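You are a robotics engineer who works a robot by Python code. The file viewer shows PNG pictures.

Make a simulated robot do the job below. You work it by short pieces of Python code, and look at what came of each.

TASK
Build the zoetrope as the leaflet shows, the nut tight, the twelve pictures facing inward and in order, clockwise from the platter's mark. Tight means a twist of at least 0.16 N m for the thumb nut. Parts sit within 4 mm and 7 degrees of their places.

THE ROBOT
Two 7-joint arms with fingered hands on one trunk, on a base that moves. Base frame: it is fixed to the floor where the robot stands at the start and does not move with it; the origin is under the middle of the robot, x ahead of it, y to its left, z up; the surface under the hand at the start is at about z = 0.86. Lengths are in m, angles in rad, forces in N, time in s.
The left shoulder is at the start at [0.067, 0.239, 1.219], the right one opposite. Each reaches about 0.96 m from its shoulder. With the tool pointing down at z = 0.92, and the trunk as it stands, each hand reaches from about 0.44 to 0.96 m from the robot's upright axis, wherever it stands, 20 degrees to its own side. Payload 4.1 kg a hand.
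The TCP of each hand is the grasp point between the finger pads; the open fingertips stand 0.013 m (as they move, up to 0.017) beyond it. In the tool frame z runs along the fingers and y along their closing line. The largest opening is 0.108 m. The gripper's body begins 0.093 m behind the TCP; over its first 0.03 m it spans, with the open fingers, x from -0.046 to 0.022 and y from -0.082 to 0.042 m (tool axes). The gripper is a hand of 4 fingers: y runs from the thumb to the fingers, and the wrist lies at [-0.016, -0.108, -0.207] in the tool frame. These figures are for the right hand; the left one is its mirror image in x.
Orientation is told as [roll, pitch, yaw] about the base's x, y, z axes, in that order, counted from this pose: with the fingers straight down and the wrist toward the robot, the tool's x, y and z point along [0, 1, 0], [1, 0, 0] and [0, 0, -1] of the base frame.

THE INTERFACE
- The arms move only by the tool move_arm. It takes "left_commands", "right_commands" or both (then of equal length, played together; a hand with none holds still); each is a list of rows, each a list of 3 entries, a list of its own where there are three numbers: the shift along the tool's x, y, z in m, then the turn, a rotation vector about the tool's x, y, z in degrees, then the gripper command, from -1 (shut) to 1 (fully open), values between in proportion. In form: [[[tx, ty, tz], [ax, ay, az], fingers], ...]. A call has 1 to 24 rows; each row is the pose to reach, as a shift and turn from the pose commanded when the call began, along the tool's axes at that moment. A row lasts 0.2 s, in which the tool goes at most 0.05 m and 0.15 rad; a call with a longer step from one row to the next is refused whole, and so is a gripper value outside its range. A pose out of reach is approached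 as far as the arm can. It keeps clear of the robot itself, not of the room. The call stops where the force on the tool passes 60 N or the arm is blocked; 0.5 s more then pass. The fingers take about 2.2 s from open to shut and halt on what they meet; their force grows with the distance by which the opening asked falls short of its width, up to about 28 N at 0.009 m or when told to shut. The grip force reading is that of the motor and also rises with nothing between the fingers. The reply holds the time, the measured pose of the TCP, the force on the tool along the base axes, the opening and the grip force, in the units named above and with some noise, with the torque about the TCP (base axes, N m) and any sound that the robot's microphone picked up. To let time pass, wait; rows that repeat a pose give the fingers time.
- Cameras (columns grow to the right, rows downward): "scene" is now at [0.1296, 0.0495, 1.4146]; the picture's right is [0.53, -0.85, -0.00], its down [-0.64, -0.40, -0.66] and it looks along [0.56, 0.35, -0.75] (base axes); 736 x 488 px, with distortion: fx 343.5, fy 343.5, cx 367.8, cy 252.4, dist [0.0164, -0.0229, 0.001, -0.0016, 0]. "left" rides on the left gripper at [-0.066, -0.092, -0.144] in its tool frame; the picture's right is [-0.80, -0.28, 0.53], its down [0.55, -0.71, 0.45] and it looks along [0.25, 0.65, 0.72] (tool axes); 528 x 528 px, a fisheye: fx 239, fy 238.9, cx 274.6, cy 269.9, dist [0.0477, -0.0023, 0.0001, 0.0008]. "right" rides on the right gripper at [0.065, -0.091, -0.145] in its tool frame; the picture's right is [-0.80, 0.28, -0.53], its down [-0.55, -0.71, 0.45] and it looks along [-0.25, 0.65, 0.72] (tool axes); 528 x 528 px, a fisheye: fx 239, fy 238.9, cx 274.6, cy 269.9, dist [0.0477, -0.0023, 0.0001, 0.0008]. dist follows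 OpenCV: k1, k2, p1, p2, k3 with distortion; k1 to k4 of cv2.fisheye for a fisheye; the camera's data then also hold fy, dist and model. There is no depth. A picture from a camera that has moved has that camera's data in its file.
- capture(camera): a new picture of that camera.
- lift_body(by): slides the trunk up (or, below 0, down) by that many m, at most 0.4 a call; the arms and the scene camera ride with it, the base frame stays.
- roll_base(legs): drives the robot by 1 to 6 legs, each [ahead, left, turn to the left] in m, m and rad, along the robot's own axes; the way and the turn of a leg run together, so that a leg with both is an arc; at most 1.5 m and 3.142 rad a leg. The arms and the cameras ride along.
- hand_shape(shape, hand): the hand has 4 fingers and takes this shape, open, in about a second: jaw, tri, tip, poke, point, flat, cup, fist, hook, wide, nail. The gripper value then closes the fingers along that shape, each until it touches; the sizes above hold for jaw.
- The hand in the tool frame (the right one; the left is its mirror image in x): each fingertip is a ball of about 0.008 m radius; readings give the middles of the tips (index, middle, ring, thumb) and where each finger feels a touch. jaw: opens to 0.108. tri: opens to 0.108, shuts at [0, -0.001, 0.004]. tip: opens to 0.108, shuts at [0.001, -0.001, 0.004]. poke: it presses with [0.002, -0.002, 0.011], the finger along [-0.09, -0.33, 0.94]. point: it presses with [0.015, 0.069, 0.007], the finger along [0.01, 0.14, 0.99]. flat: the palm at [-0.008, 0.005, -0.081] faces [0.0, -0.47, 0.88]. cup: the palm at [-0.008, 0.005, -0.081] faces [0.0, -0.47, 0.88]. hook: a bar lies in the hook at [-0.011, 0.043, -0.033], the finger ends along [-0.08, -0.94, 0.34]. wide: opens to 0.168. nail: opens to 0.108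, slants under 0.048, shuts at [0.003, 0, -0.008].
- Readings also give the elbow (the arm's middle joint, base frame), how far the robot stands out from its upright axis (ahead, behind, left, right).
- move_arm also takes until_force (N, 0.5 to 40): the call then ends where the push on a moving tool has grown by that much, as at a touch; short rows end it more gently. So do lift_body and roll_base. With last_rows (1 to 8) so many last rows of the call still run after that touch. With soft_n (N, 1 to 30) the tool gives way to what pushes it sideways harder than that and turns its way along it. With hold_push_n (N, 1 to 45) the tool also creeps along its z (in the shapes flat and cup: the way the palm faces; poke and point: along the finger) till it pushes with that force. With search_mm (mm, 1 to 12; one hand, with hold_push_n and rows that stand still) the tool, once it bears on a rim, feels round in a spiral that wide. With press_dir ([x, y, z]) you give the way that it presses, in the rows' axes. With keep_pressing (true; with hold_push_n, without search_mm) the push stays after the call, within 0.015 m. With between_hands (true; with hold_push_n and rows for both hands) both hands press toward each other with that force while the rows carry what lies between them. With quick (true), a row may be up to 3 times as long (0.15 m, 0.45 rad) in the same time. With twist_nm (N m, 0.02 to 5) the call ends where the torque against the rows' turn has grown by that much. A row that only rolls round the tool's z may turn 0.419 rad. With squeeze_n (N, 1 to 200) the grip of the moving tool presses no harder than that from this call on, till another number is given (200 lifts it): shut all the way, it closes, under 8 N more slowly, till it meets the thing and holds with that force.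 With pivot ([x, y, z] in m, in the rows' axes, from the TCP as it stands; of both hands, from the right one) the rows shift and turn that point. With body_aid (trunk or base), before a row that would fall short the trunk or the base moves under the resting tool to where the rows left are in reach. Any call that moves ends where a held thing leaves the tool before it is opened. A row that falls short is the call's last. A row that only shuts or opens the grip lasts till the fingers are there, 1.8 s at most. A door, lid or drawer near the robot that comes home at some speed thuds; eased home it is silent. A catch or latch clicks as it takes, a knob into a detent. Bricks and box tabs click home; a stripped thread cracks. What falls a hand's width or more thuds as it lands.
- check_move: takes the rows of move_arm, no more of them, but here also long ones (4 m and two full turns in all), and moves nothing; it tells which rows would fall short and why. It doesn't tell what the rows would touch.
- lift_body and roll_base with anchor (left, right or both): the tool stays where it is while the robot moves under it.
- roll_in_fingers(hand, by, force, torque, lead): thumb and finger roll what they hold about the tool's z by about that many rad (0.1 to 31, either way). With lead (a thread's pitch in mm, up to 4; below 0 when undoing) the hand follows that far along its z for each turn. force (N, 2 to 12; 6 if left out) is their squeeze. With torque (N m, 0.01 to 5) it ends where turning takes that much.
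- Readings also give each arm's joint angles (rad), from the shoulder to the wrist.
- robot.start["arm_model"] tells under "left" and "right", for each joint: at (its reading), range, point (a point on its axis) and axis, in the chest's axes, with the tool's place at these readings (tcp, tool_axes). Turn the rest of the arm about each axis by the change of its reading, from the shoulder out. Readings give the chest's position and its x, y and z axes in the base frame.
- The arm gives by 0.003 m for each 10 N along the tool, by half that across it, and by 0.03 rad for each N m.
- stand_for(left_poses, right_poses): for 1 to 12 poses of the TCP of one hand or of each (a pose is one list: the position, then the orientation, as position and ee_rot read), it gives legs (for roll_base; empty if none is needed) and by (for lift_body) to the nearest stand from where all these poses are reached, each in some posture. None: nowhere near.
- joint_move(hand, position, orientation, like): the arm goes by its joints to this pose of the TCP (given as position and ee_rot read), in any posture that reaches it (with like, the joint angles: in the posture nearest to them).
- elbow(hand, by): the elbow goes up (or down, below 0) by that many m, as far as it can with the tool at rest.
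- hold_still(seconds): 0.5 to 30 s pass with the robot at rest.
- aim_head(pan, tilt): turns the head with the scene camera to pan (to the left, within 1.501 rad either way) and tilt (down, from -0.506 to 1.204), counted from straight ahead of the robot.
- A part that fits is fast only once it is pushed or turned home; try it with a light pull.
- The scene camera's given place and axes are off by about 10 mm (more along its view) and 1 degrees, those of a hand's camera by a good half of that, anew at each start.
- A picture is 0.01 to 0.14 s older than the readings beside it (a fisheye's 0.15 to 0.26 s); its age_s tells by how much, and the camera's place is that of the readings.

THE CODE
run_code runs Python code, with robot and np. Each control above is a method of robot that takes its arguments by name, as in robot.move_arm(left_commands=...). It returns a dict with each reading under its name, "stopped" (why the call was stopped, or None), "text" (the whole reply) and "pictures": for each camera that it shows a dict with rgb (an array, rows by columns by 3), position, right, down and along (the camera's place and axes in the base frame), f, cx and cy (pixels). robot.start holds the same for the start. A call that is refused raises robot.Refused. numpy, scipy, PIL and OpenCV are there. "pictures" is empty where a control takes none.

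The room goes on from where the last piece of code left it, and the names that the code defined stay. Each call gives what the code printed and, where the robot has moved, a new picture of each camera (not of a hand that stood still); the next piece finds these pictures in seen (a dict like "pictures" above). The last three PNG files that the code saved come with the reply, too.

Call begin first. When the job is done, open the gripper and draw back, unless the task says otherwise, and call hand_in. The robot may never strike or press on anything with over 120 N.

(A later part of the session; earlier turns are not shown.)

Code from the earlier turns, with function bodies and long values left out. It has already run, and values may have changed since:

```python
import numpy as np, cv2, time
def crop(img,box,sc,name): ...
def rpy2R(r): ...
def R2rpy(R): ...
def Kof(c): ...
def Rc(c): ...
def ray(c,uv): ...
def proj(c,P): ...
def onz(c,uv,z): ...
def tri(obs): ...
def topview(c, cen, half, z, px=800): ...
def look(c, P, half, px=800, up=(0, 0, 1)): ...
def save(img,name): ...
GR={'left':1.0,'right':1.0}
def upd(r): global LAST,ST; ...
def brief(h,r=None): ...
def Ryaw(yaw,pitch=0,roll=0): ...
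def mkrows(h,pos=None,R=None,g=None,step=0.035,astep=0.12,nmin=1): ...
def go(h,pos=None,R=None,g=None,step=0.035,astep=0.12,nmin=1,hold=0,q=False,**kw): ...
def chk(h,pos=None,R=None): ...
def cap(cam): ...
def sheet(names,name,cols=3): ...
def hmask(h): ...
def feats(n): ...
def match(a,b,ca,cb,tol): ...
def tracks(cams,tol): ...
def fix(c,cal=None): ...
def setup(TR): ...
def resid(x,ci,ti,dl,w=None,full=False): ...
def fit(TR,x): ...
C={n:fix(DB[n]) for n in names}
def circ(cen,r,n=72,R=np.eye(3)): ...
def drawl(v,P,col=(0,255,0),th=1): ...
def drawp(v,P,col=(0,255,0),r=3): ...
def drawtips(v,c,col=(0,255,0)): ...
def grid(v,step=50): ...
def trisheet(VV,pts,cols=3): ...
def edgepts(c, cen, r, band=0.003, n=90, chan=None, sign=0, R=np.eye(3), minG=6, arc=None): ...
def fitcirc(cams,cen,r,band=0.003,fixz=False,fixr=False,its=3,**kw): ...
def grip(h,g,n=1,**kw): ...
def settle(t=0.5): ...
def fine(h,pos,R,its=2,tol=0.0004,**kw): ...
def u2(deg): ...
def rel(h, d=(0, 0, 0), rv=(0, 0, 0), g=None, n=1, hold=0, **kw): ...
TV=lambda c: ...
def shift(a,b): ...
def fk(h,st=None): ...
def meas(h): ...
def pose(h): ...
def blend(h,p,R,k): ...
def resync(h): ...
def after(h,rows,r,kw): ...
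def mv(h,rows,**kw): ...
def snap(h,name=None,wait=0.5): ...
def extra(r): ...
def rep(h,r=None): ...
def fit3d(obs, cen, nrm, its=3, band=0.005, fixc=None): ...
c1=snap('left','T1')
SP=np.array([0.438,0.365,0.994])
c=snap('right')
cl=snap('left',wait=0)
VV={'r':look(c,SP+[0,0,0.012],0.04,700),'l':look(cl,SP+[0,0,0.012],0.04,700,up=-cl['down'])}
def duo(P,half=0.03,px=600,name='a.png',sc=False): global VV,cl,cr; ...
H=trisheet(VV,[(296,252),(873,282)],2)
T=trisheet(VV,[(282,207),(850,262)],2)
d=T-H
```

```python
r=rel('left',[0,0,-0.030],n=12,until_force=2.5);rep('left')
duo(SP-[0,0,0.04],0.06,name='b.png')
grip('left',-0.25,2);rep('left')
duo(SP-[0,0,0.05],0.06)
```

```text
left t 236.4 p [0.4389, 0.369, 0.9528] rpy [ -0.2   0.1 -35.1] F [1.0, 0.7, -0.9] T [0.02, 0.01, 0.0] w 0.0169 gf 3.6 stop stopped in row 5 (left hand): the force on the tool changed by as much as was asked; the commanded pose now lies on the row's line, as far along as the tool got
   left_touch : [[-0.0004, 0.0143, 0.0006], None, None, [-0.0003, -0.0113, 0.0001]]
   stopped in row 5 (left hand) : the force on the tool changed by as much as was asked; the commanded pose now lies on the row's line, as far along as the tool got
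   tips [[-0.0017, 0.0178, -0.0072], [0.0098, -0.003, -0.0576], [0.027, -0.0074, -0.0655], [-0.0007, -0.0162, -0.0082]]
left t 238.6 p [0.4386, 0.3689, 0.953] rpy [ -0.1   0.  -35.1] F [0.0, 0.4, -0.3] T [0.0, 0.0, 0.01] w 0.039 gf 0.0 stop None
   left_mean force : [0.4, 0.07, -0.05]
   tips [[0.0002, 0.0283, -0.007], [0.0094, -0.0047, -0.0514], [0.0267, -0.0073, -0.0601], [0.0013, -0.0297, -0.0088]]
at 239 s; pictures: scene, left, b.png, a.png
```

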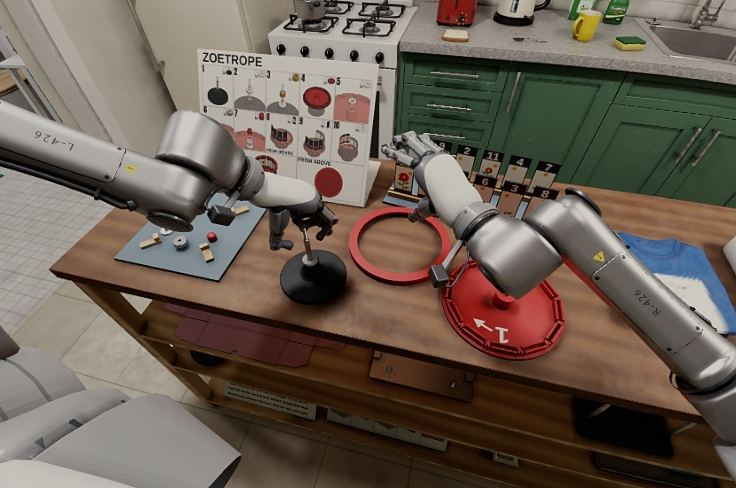

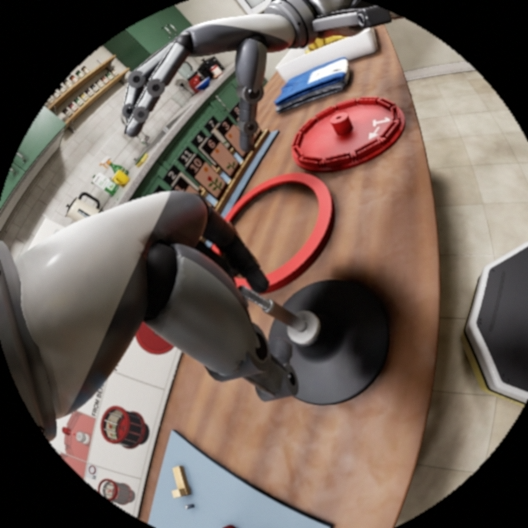

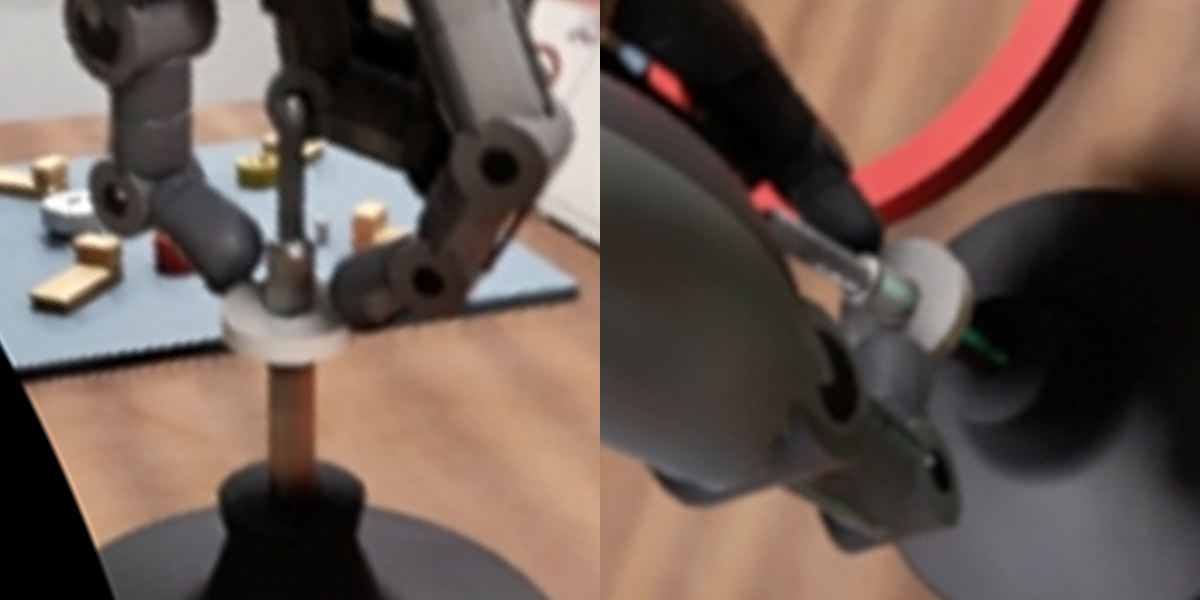

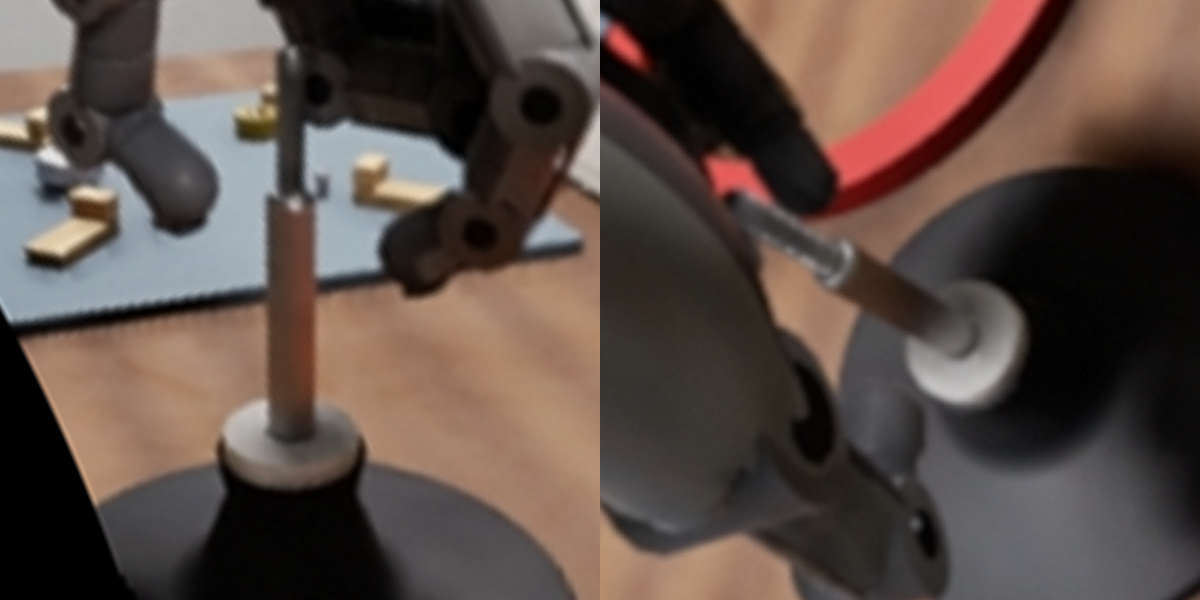

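```python
rel('left',[0,0,0.08],n=6)
go('left',[0.44,0.60,1.03],Ryaw(-35))
upd(robot.hand_shape(shape='tip',hand='left'));GR['left']=1;grip('left',-0.28,2)
SPC=np.array([0.4362,0.7184,0.8784])
go('left',SPC+[0,0,0.09],Ryaw(-35))
go('left',SPC+[0,0,0.035],Ryaw(-35),step=0.012)
def aim(h,c,P,zt,half=0.05,rad=None,idx=(0,3)):
    v=look(c,P,half,700,up=-c['down'])
    if rad: drawl(v,circ(P,rad))
    for t in c['tips'][list(idx)]:
        A=c['tp']+c['tR']@t;Q=A.copy();Q[2]=zt;drawl(v,[A,Q],(0,255,255));drawl(v,circ(Q,0.007),(0,255,255))
    return v
c=snap('left');print(c['tp'],pose('left')[0],c['tips'])
x=fitcirc([c],SPC,0.0113,0.004,chan=[0.5,0.5,-1],sign=-1,fixz=True,arc=(-60,110));print('rel',c['tR'].T@(x[:3]-c['tp']))
save(aim('left',c,x[:3],0.874,rad=x[3]),'a.png')
```

```text
left t 242.7 p [0.4382, 0.6009, 1.0319] rpy [  0.4  -0.1 -35.1] F [-0.5, 0.6, -0.2] T [-0.01, -0.01, -0.01] w 0.0391 gf 0.2 stop None
left t 247.7 p [0.4359, 0.7203, 0.9711] rpy [  0.1   0.1 -34.8] F [0.9, 0.9, -0.4] T [-0.01, 0.02, -0.01] w 0.0402 gf 0.1 stop None
left t 249.2 p [0.4336, 0.7166, 0.915] rpy [  0.1   0.2 -34.8] F [-0.3, 0.6, -0.8] T [0.0, 0.01, -0.03] w 0.0402 gf 0.1 stop None
[0.4352 0.7168 0.9163] [0.4355 0.718  0.9138] [[ 0.      0.0273  0.0038]
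 [ 0.0092 -0.0042 -0.0506]
 [ 0.0266 -0.0084 -0.0592]
 [ 0.002  -0.028   0.0027]]
circ [0.4401 0.7162 0.8784 0.0112] n 50 med 0.06
rel [0.0022 0.0045 0.0379]
at 250 s; pictures: scene, left, a.png
```

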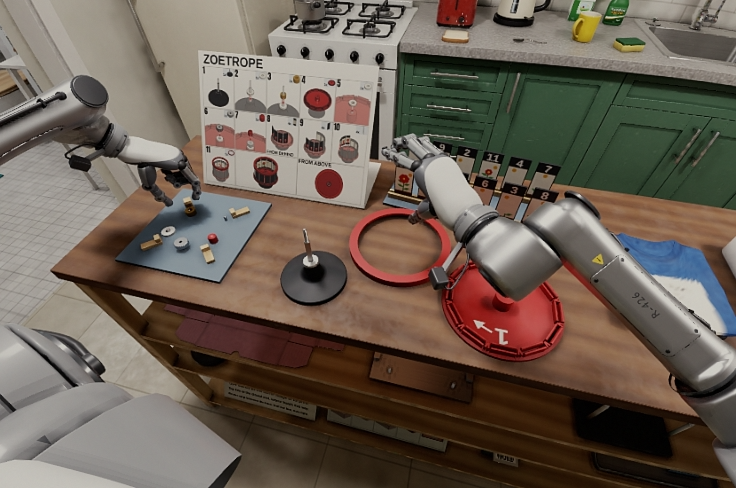

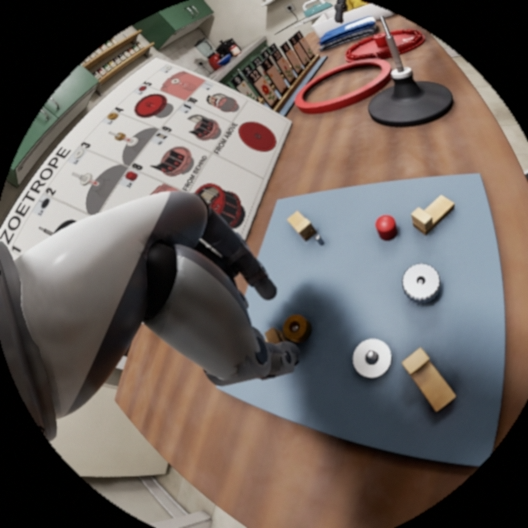

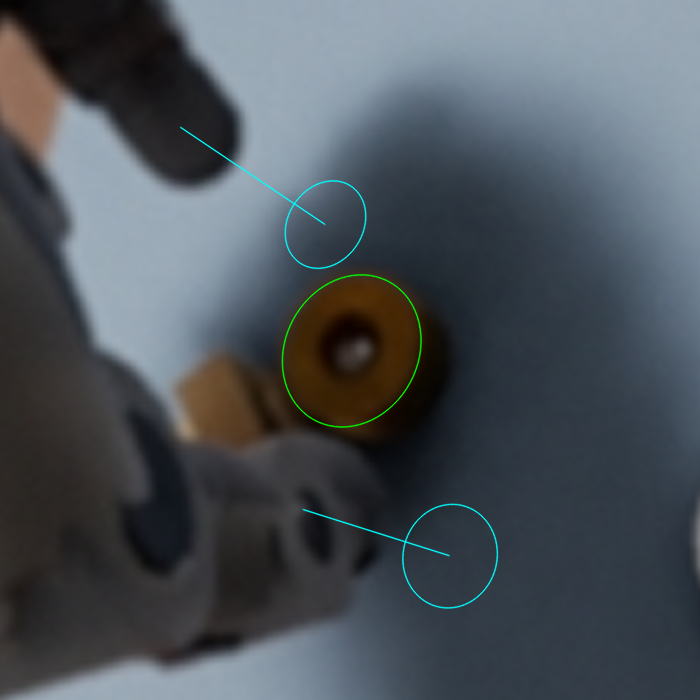

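```python
c2=c
VV={n:look(k,SPC,0.025,400,up=(1,0,0.01)) for n,k in [('L1',C['L1']),('L2',C['L2']),('L4',C['L4']),('T1',c1),('c',c2),('R5',C['R5'])]}
for v in VV.values(): drawl(v,circ(SPC,0.0113));drawl(v,circ(SPC-[0,0,0.012],0.0113),(0,255,255))
sheet([v['rgb'] for v in VV.values()],'a.png',3)
for nm,P,r_ in [('washerA',[0.3691,0.7115,0.8715],0.0141),('nut',[0.3561,0.6476,0.8835],0.0134)]:
    print(nm);fitcirc([c2],P,r_,0.005,sign=-1,fixz=True)
```

```text
washerA
circ [0.3726 0.7098 0.8715 0.0144] n 90 med 0.06
nut
circ [0.3595 0.6467 0.8835 0.0133] n 90 med 0.15
at 250 s; pictures: a.png
```

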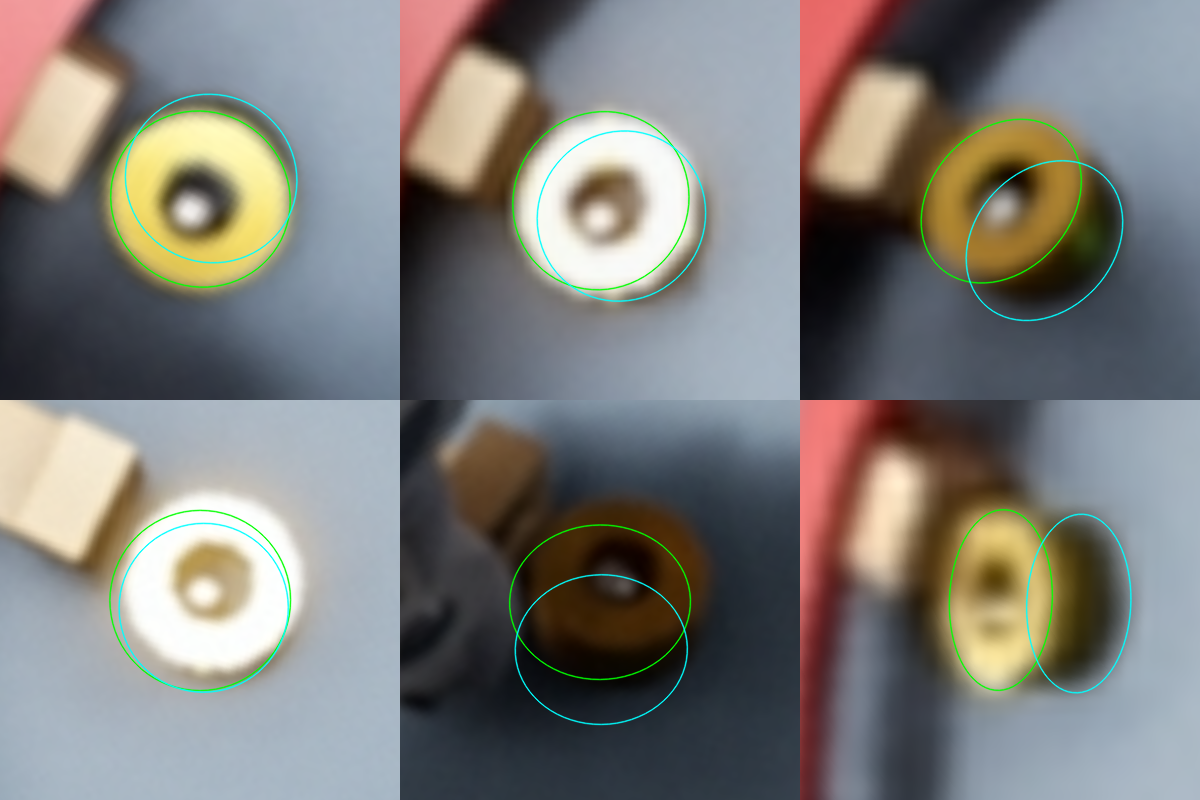

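```python
def relt(h,dt,**kw): return rel(h,pose(h)[1]@np.array(dt,float),**kw)
relt('left',[0.0013,0.0036,0.0]);
p,R=pose('left');go('left',[p[0],p[1],0.880],step=0.006,until_force=3.5)
c=snap('left');print(c['tp'],pose('left')[0],c['tips'])
x=fitcirc([c],[0.439,0.717,0.8784],0.0113,0.004,chan=[0.5,0.5,-1],sign=-1,fixz=True,fixr=True,arc=(-110,-10));print('rel',c['tR'].T@(x[:3]-c['tp']))
v=aim('left',c,x[:3],0.874,rad=x[3],half=0.04);drawl(v,circ(c['tp']*[1,1,0]+[0,0,0.8784],0.0113),(255,0,255));save(v,'a.png')
```

```text
left t 252.0 p [0.4391, 0.7171, 0.881] rpy [  0.1   0.2 -34.7] F [0.5, 0.4, 0.1] T [0.0, 0.04, 0.01] w 0.0402 gf 0.1 stop None
[0.4393 0.7174 0.8819] [0.4392 0.717  0.8802] [[ 0.      0.0273  0.0038]
 [ 0.0092 -0.0042 -0.0506]
 [ 0.0266 -0.0084 -0.0592]
 [ 0.002  -0.028   0.0027]]
circ [0.4408 0.7165 0.8784 0.0113] n 76 med 0.04
rel [0.0001 0.0018 0.0035]
at 253 s; pictures: scene, left, a.png
```

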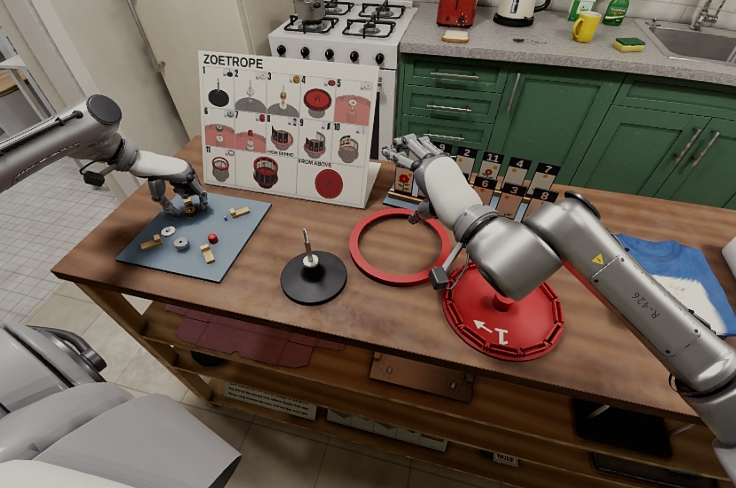

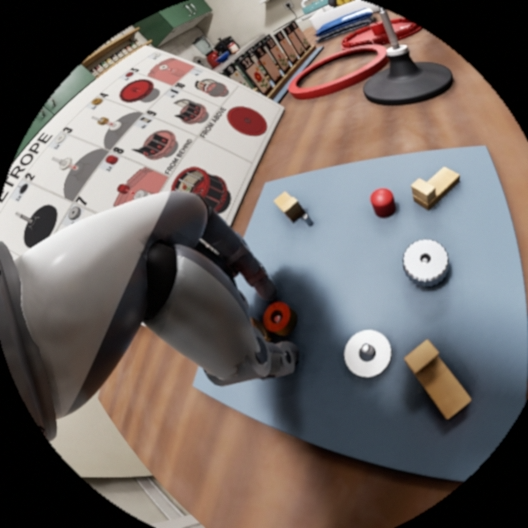

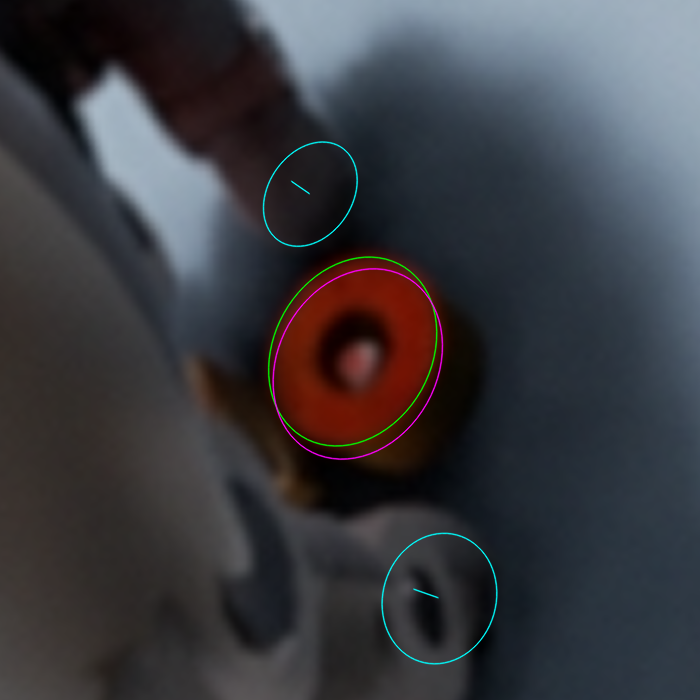

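```python
relt('left',[0,0.0015,0.0025],n=2,until_force=3.5);brief('left')
grip('left',-1,3,squeeze_n=10);rep('left')
rel('left',[0,0,0.03],n=6,hold=1);rep('left')
c=snap('left');save(look(c,c['tp'],0.035,600,up=-c['down']),'a.png')
```

```text
left t 254.0 p [0.441, 0.7179, 0.8811] rpy [  0.2   0.1 -34.7] F [-0.1, 0.4, 2.3] T [-0.02, -0.01, 0.03] w 0.0387 gf 0.0 stop stopped in row 2 (left hand): the force on the tool changed by as much as was asked; the commanded pose now lies on the row's line, as far along as the tool got
left t 255.9 p [0.4408, 0.7176, 0.8807] rpy [  0.2   0.1 -34.7] F [0.9, 0.1, 3.4] T [-0.05, -0.09, 0.02] w 0.0188 gf 9.8 stop None
   left_mean force : [0.89, -0.4, 3.12]
   left_touch : [[-0.0007, 0.0121, 0.0067], None, None, [-0.0015, -0.0106, 0.0031]]
   tips [[-0.0013, 0.0154, 0.0043], [0.0093, -0.0041, -0.056], [0.0268, -0.0072, -0.0653], [0.0001, -0.0174, 0.0029]]
left t 257.8 p [0.4411, 0.7161, 0.9099] rpy [  0.2   0.2 -34.7] F [-0.5, -0.3, -0.6] T [0.0, -0.01, -0.01] w 0.0181 gf 10.2 stop None
   left_touch : [[0.0001, 0.0098, 0.0042], None, None, [-0.0014, -0.0109, 0.0041]]
   tips [[-0.0013, 0.0154, 0.0043], [0.0083, -0.0035, -0.0628], [0.0271, -0.0041, -0.071], [0.0001, -0.0174, 0.0029]]
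at 258 s; pictures: scene, left, a.png
```

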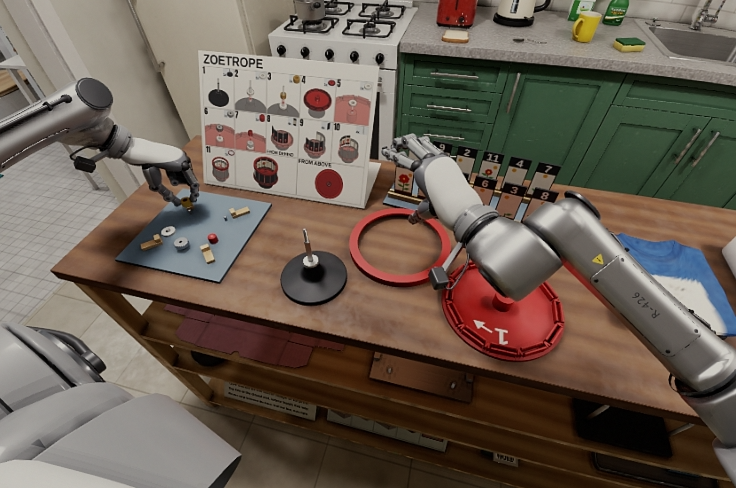

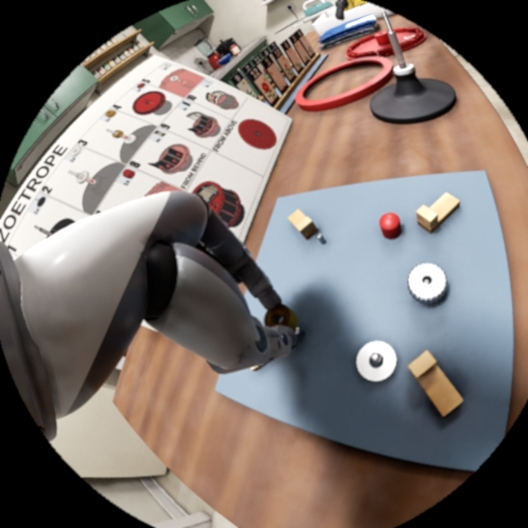

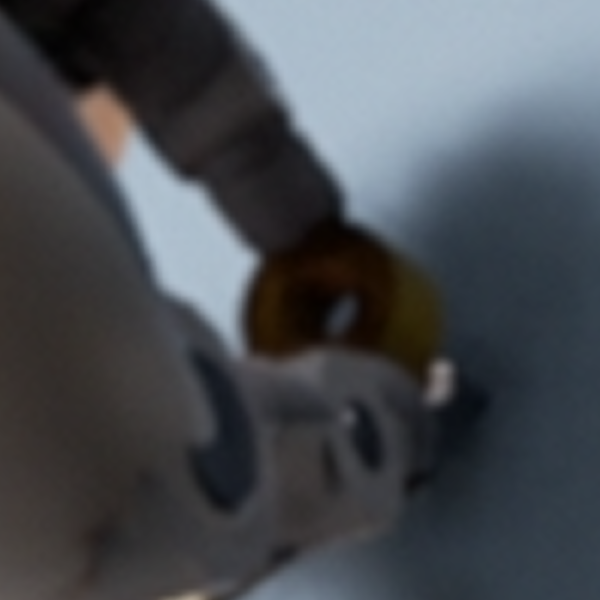

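```python
go('left',[0.44,0.66,1.03],Ryaw(-35),step=0.025)
go('left',[0.4385,0.3655,1.03],Ryaw(-35),step=0.025)
go('left',[0.4385,0.3655,1.018],Ryaw(-35),step=0.01);rep('left')
duo(SP+[0,0,0.008],0.03)
```

```text
left t 260.0 p [0.44, 0.6591, 1.0285] rpy [  0.2  -0.1 -35.2] F [-0.6, 0.1, -0.2] T [0.0, 0.03, 0.01] w 0.0171 gf 9.8 stop None
left t 262.9 p [0.4346, 0.363, 1.0291] rpy [  0.2   0.1 -35.2] F [0.0, 0.1, -0.6] T [-0.02, -0.02, -0.02] w 0.0171 gf 10.0 stop None
left t 263.8 p [0.4367, 0.3644, 1.0174] rpy [  0.1  -0.1 -35.2] F [0.1, -0.4, -0.2] T [0.0, -0.01, 0.02] w 0.0171 gf 9.8 stop None
left t 263.8 p [0.4367, 0.3644, 1.0174] rpy [  0.1  -0.1 -35.2] F [0.1, -0.4, -0.2] T [0.0, -0.01, 0.02] w 0.0171 gf 9.8 stop None
   left_touch : [[0.0, 0.0099, 0.0046], None, None, [-0.0007, -0.0099, 0.0027]]
   tips [[-0.0013, 0.0154, 0.0043], [0.0083, -0.0035, -0.0628], [0.0271, -0.0041, -0.071], [-0.0004, -0.0166, 0.0037]]
at 264 s; pictures: scene, left, a.png
```

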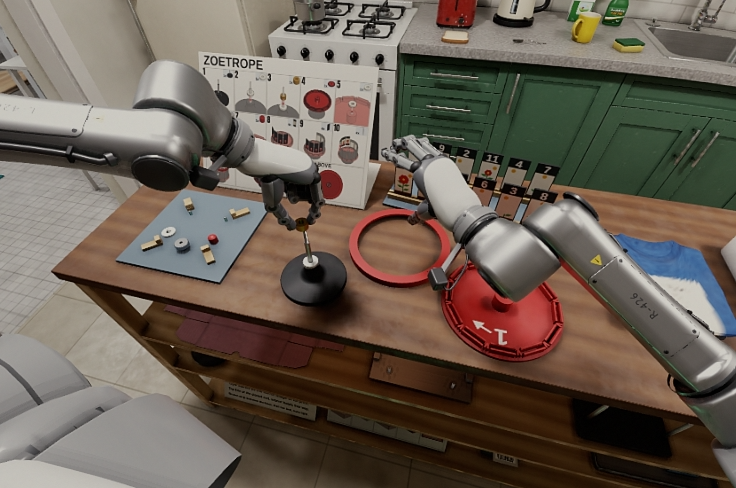

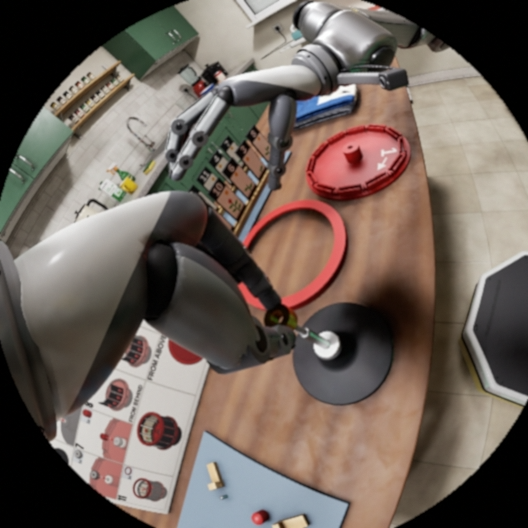

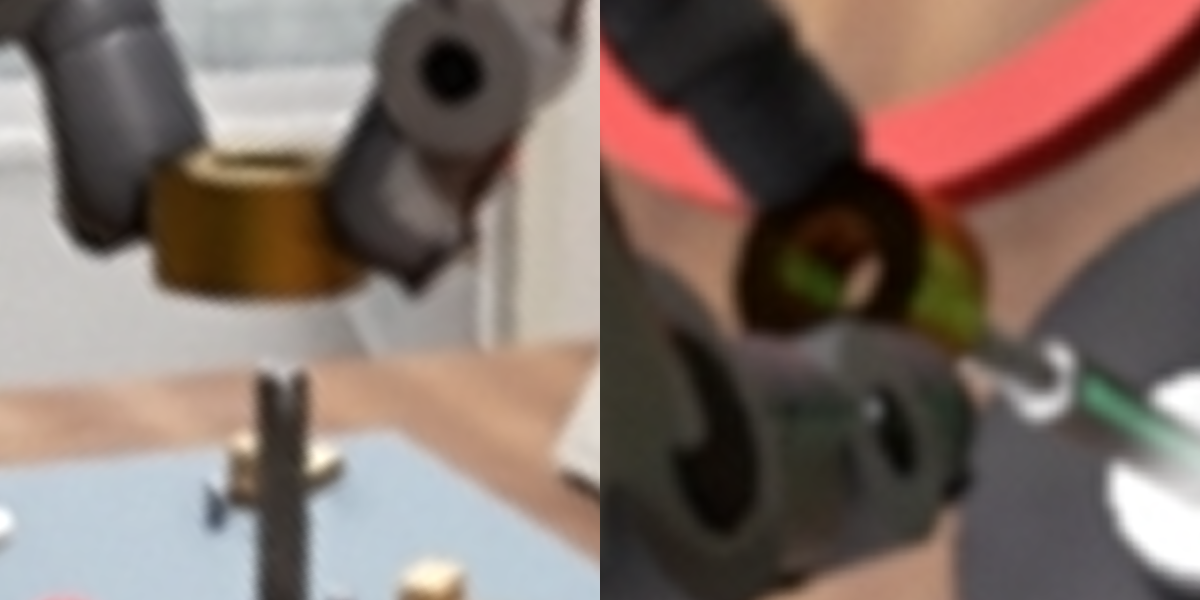

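```python
def axisxy(obs):
    A=[];b=[]
    for v,uv in obs:
        d=ray(v,np.array(uv,float));n=np.array([-d[1],d[0]]);n/=np.linalg.norm(n);A.append(n);b.append(n@v['position'][:2])
    return np.linalg.lstsq(np.array(A),np.array(b),rcond=None)[0]
a=axisxy([(VV['r'],(283,370)),(VV['l'],(1040-600,380))]);b=axisxy([(VV['r'],(263,165)),(VV['l'],(830-600,258))])
print(a,b,a-b);trisheet(VV,[(263,165),(830,258)],2)
rel('left',[*(a-b),-0.004],n=2)
r=rel('left',[0,0,-0.022],n=8,until_force=3.5);rep('left')
duo(SP-[0,0,0.01],0.03)
```

```text
[0.4363 0.3652] [0.4344 0.3648] [0.002  0.0004]
[0.4354 0.3647 1.0165] [[10.5, -8.2], [12.8, 5.9]]
left t 267.3 p [0.439, 0.3656, 0.9912] rpy [  0.1  -0.1 -35.2] F [0.4, 0.5, -1.6] T [0.01, 0.0, 0.0] w 0.0171 gf 9.6 stop None
   left_touch : [[-0.0008, 0.0101, 0.0035], None, None, [-0.0011, -0.0096, 0.0028]]
   tips [[-0.0013, 0.0154, 0.0043], [0.0083, -0.0035, -0.0628], [0.0271, -0.0041, -0.071], [-0.0004, -0.0166, 0.0037]]
at 268 s; pictures: scene, left, a.png
```

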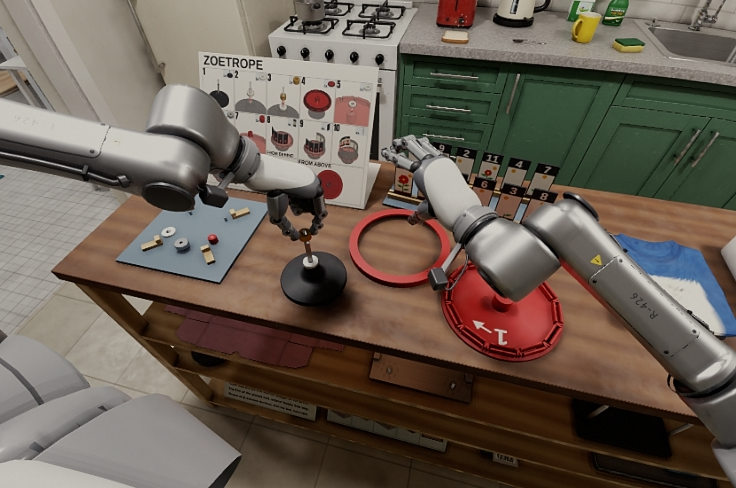

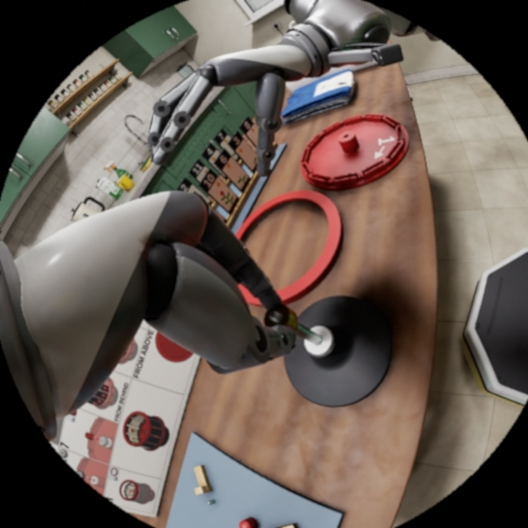

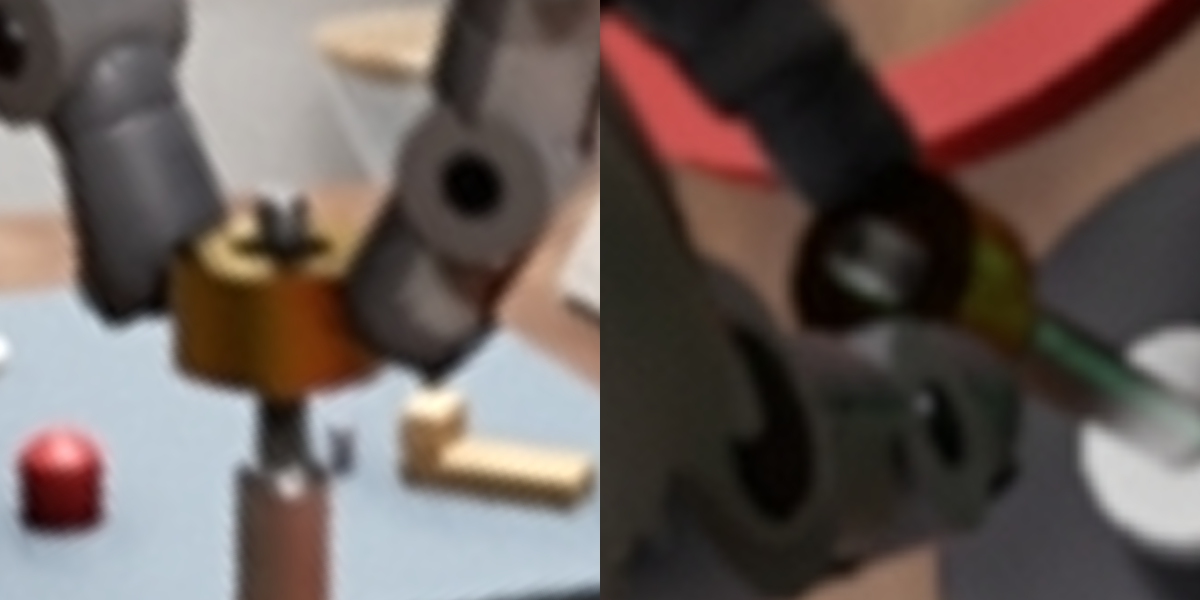

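```python
r=rel('left',[0,0,-0.036],n=14,until_force=3.5);rep('left')
duo(SP-[0,0,0.035],0.05)
```

```text
left t 271.2 p [0.4388, 0.3647, 0.9547] rpy [ -0.1  -0.1 -35.2] F [1.3, -0.6, -1.4] T [-0.04, 0.0, -0.02] w 0.0171 gf 9.6 stop None
   left_touch : [[0.0002, 0.0102, 0.0034], None, None, [-0.0008, -0.0097, 0.0026]]
   tips [[-0.0013, 0.0154, 0.0043], [0.0083, -0.0035, -0.0628], [0.0271, -0.0041, -0.071], [-0.0004, -0.0166, 0.0037]]
at 272 s; pictures: scene, left, a.png
```

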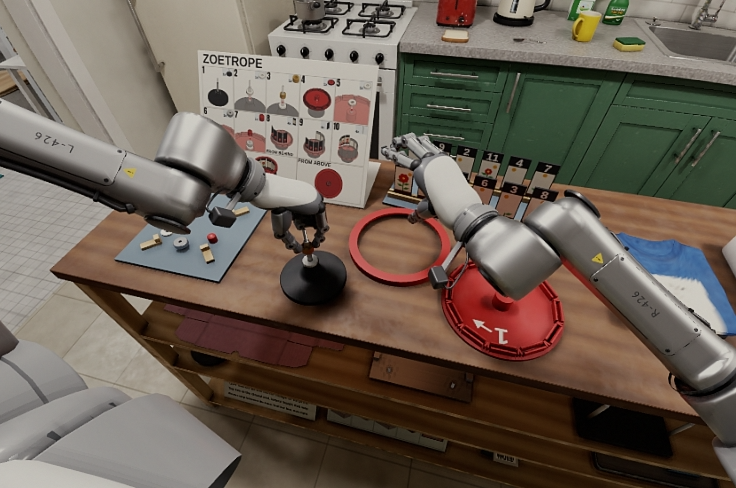

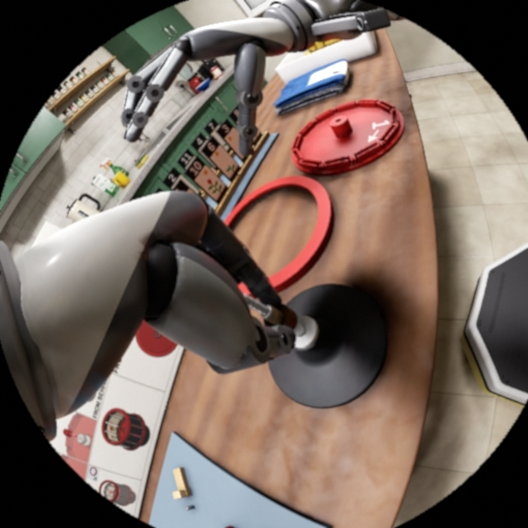

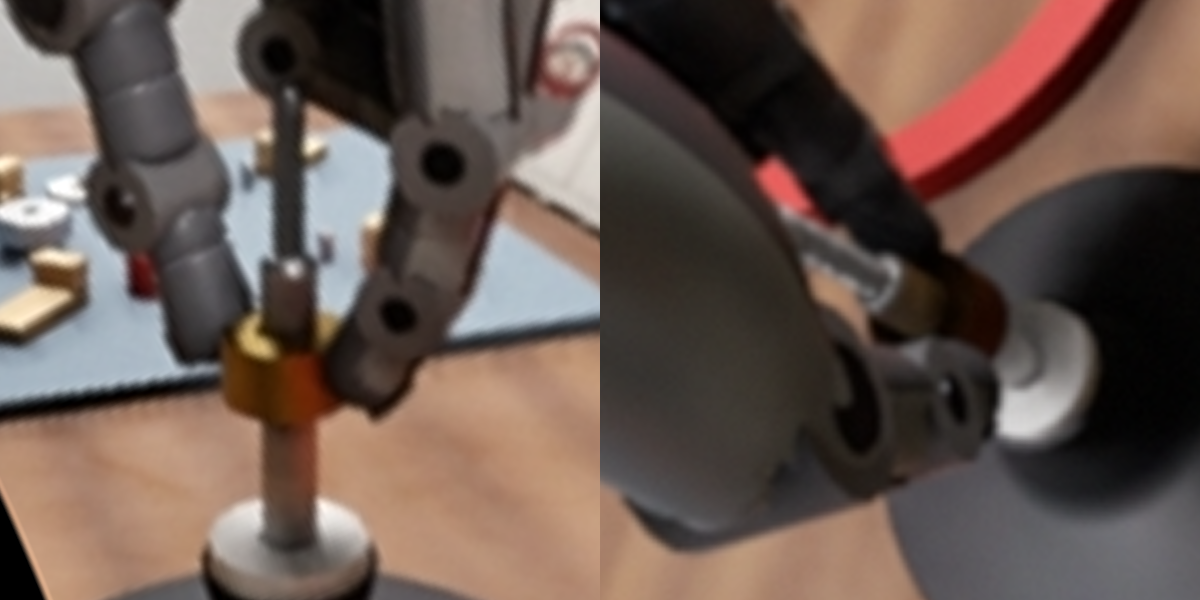

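```python
grip('left',-0.25,2);rep('left')
rel('left',[0,0,0.075],n=6)
duo(SP-[0,0,0.05],0.06)
v=look(cr,[0.438,0.365,0.95],0.055,900)
ax=axisxy([(VV['r'],(289,200)),(cl,proj(cl,[0.438,0.365,0.95]))]);print(ax)
for z in np.arange(0.905,1.0,0.005):
    P=np.array([ax[0],ax[1],z]);uv=proj(v,P);cv2.line(v['rgb'],(int(uv[0])+130,int(uv[1])),(int(uv[0])+160,int(uv[1])),(0,255,0),1);cv2.putText(v['rgb'],'%.3f'%z,(int(uv[0])+165,int(uv[1])+4),0,0.45,(0,255,0),1)
drawl(v,circ([*ax,0.9125],0.014));drawl(v,circ([*ax,0.9245],0.011))
save(v,'b.png')
```

```text
left t 273.8 p [0.4384, 0.3649, 0.9547] rpy [ -0.1  -0.1 -35.2] F [-0.5, -0.9, 0.7] T [0.02, 0.0, -0.03] w 0.0395 gf 0.1 stop None
   left_mean force : [0.34, -0.04, 0.12]
   tips [[-0.0002, 0.0282, 0.005], [0.0094, -0.0045, -0.0503], [0.0263, -0.0063, -0.0606], [0.0015, -0.0286, 0.0032]]
[0.436 0.365]
at 276 s; pictures: scene, left, a.png, b.png
```

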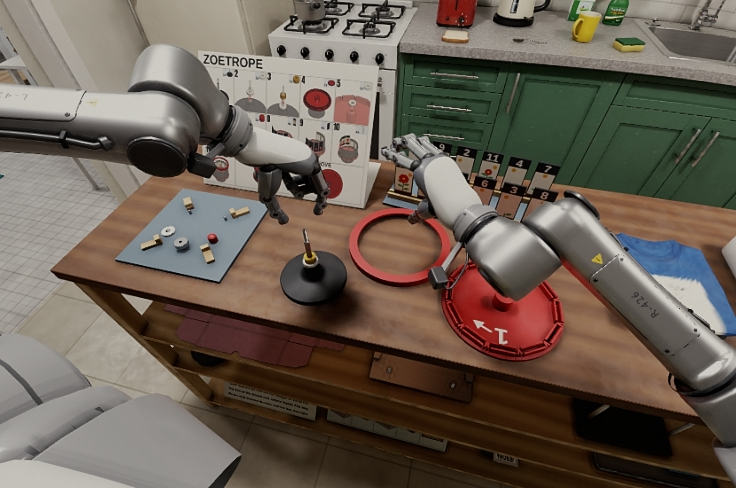

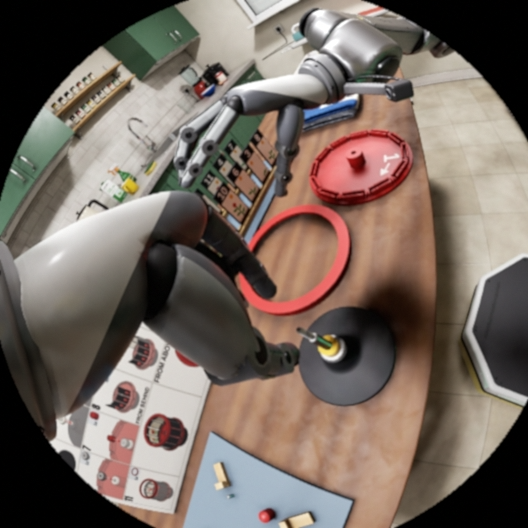

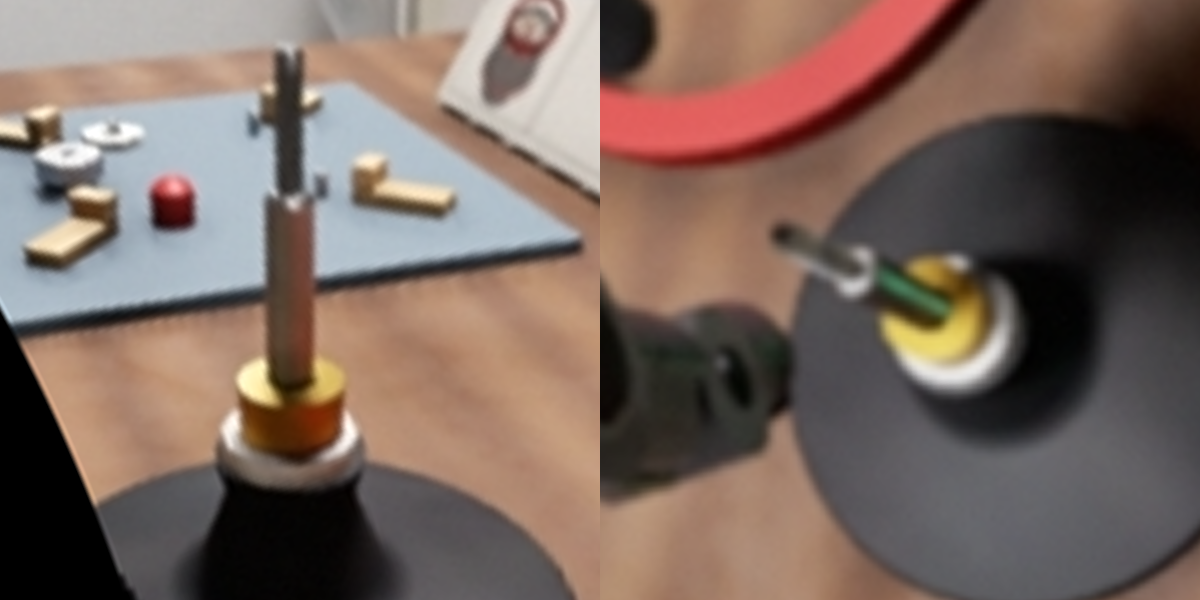

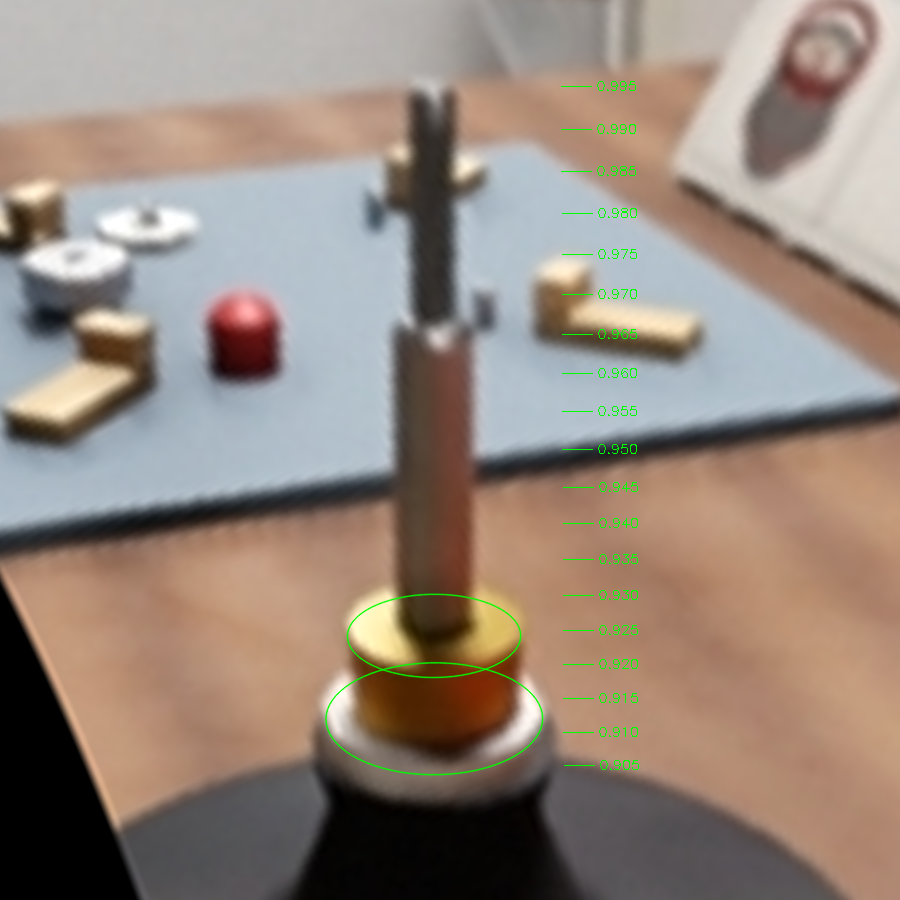

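```python
CSIDE=cr
go('right',[0.56,0.02,1.10],Ryaw(55,-40))
go('right',[0.56,-0.24,1.08],Ryaw(45,-20))
HB=np.array([0.562,0.029,0.8947])
go('left',[0.50,0.25,1.04],Ryaw(-35))
upd(robot.hand_shape(shape='tri',hand='left'));GR['left']=1;grip('left',0.0,2)
go('left',HB+[0,0,0.10],Ryaw(-35))
go('left',HB+[0,0,0.03],Ryaw(-35),step=0.015)
c=snap('left','P1');print(c['tp'],pose('left')[0],c['tips'])
x=fitcirc([c],HB,0.0047,0.003,sign=1,fixz=True);print('rel',c['tR'].T@(x[:3]-c['tp']))
v=aim('left',c,x[:3],0.882,rad=0.017,idx=(0,1,3),half=0.06);drawl(v,circ(x[:3],x[3]));drawl(v,circ([x[0],x[1],0.868],0.017));save(v,'a.png')
```

```text
right t 277.8 p [0.5614, 0.0207, 1.102] rpy [  0.3 -40.2  55. ] F [0.0, 1.1, -0.4] T [-0.04, -0.01, 0.01] w 0.1079 gf 0.2 stop None
right t 280.5 p [0.5606, -0.2413, 1.0798] rpy [  0.2 -20.3  45.2] F [-0.5, 0.5, 0.0] T [-0.01, 0.04, 0.03] w 0.1079 gf 0.0 stop None
left t 281.8 p [0.4998, 0.2483, 1.0426] rpy [  0.2   0.2 -35.1] F [0.7, -0.6, 0.2] T [0.03, 0.02, 0.02] w 0.0395 gf 0.1 stop None
!! off by [-0.0343  0.1146  0.024 ] [-0.1 -0.1 -0.2]
left t 286.4 p [0.5277, 0.1436, 1.0187] rpy [  0.   -0.1 -35.2] F [0.0, 0.3, -0.7] T [0.01, 0.01, -0.04] w 0.0538 gf 0.1 stop None
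!! off by [-0.0351  0.115   0.0924] [-0.1 -0.1 -0.2]
left t 286.7 p [0.5269, 0.144, 1.0171] rpy [  0.   -0.1 -35.2] F [-1.1, 0.5, 0.1] T [-0.02, 0.01, 0.02] w 0.0538 gf 0.2 stop None
[0.5283 0.1426 1.0176] [0.5269 0.144  1.0171] [[-0.0095  0.0338  0.004 ]
 [ 0.0102  0.0345  0.004 ]
 [ 0.0274 -0.0069 -0.0586]
 [ 0.0032 -0.0343  0.0031]]
circ [0.5626 0.0286 0.8947 0.0042] n 90 med 0.1
rel [-0.0737  0.0937  0.1229]
at 287 s; pictures: scene, right, left, a.png
```

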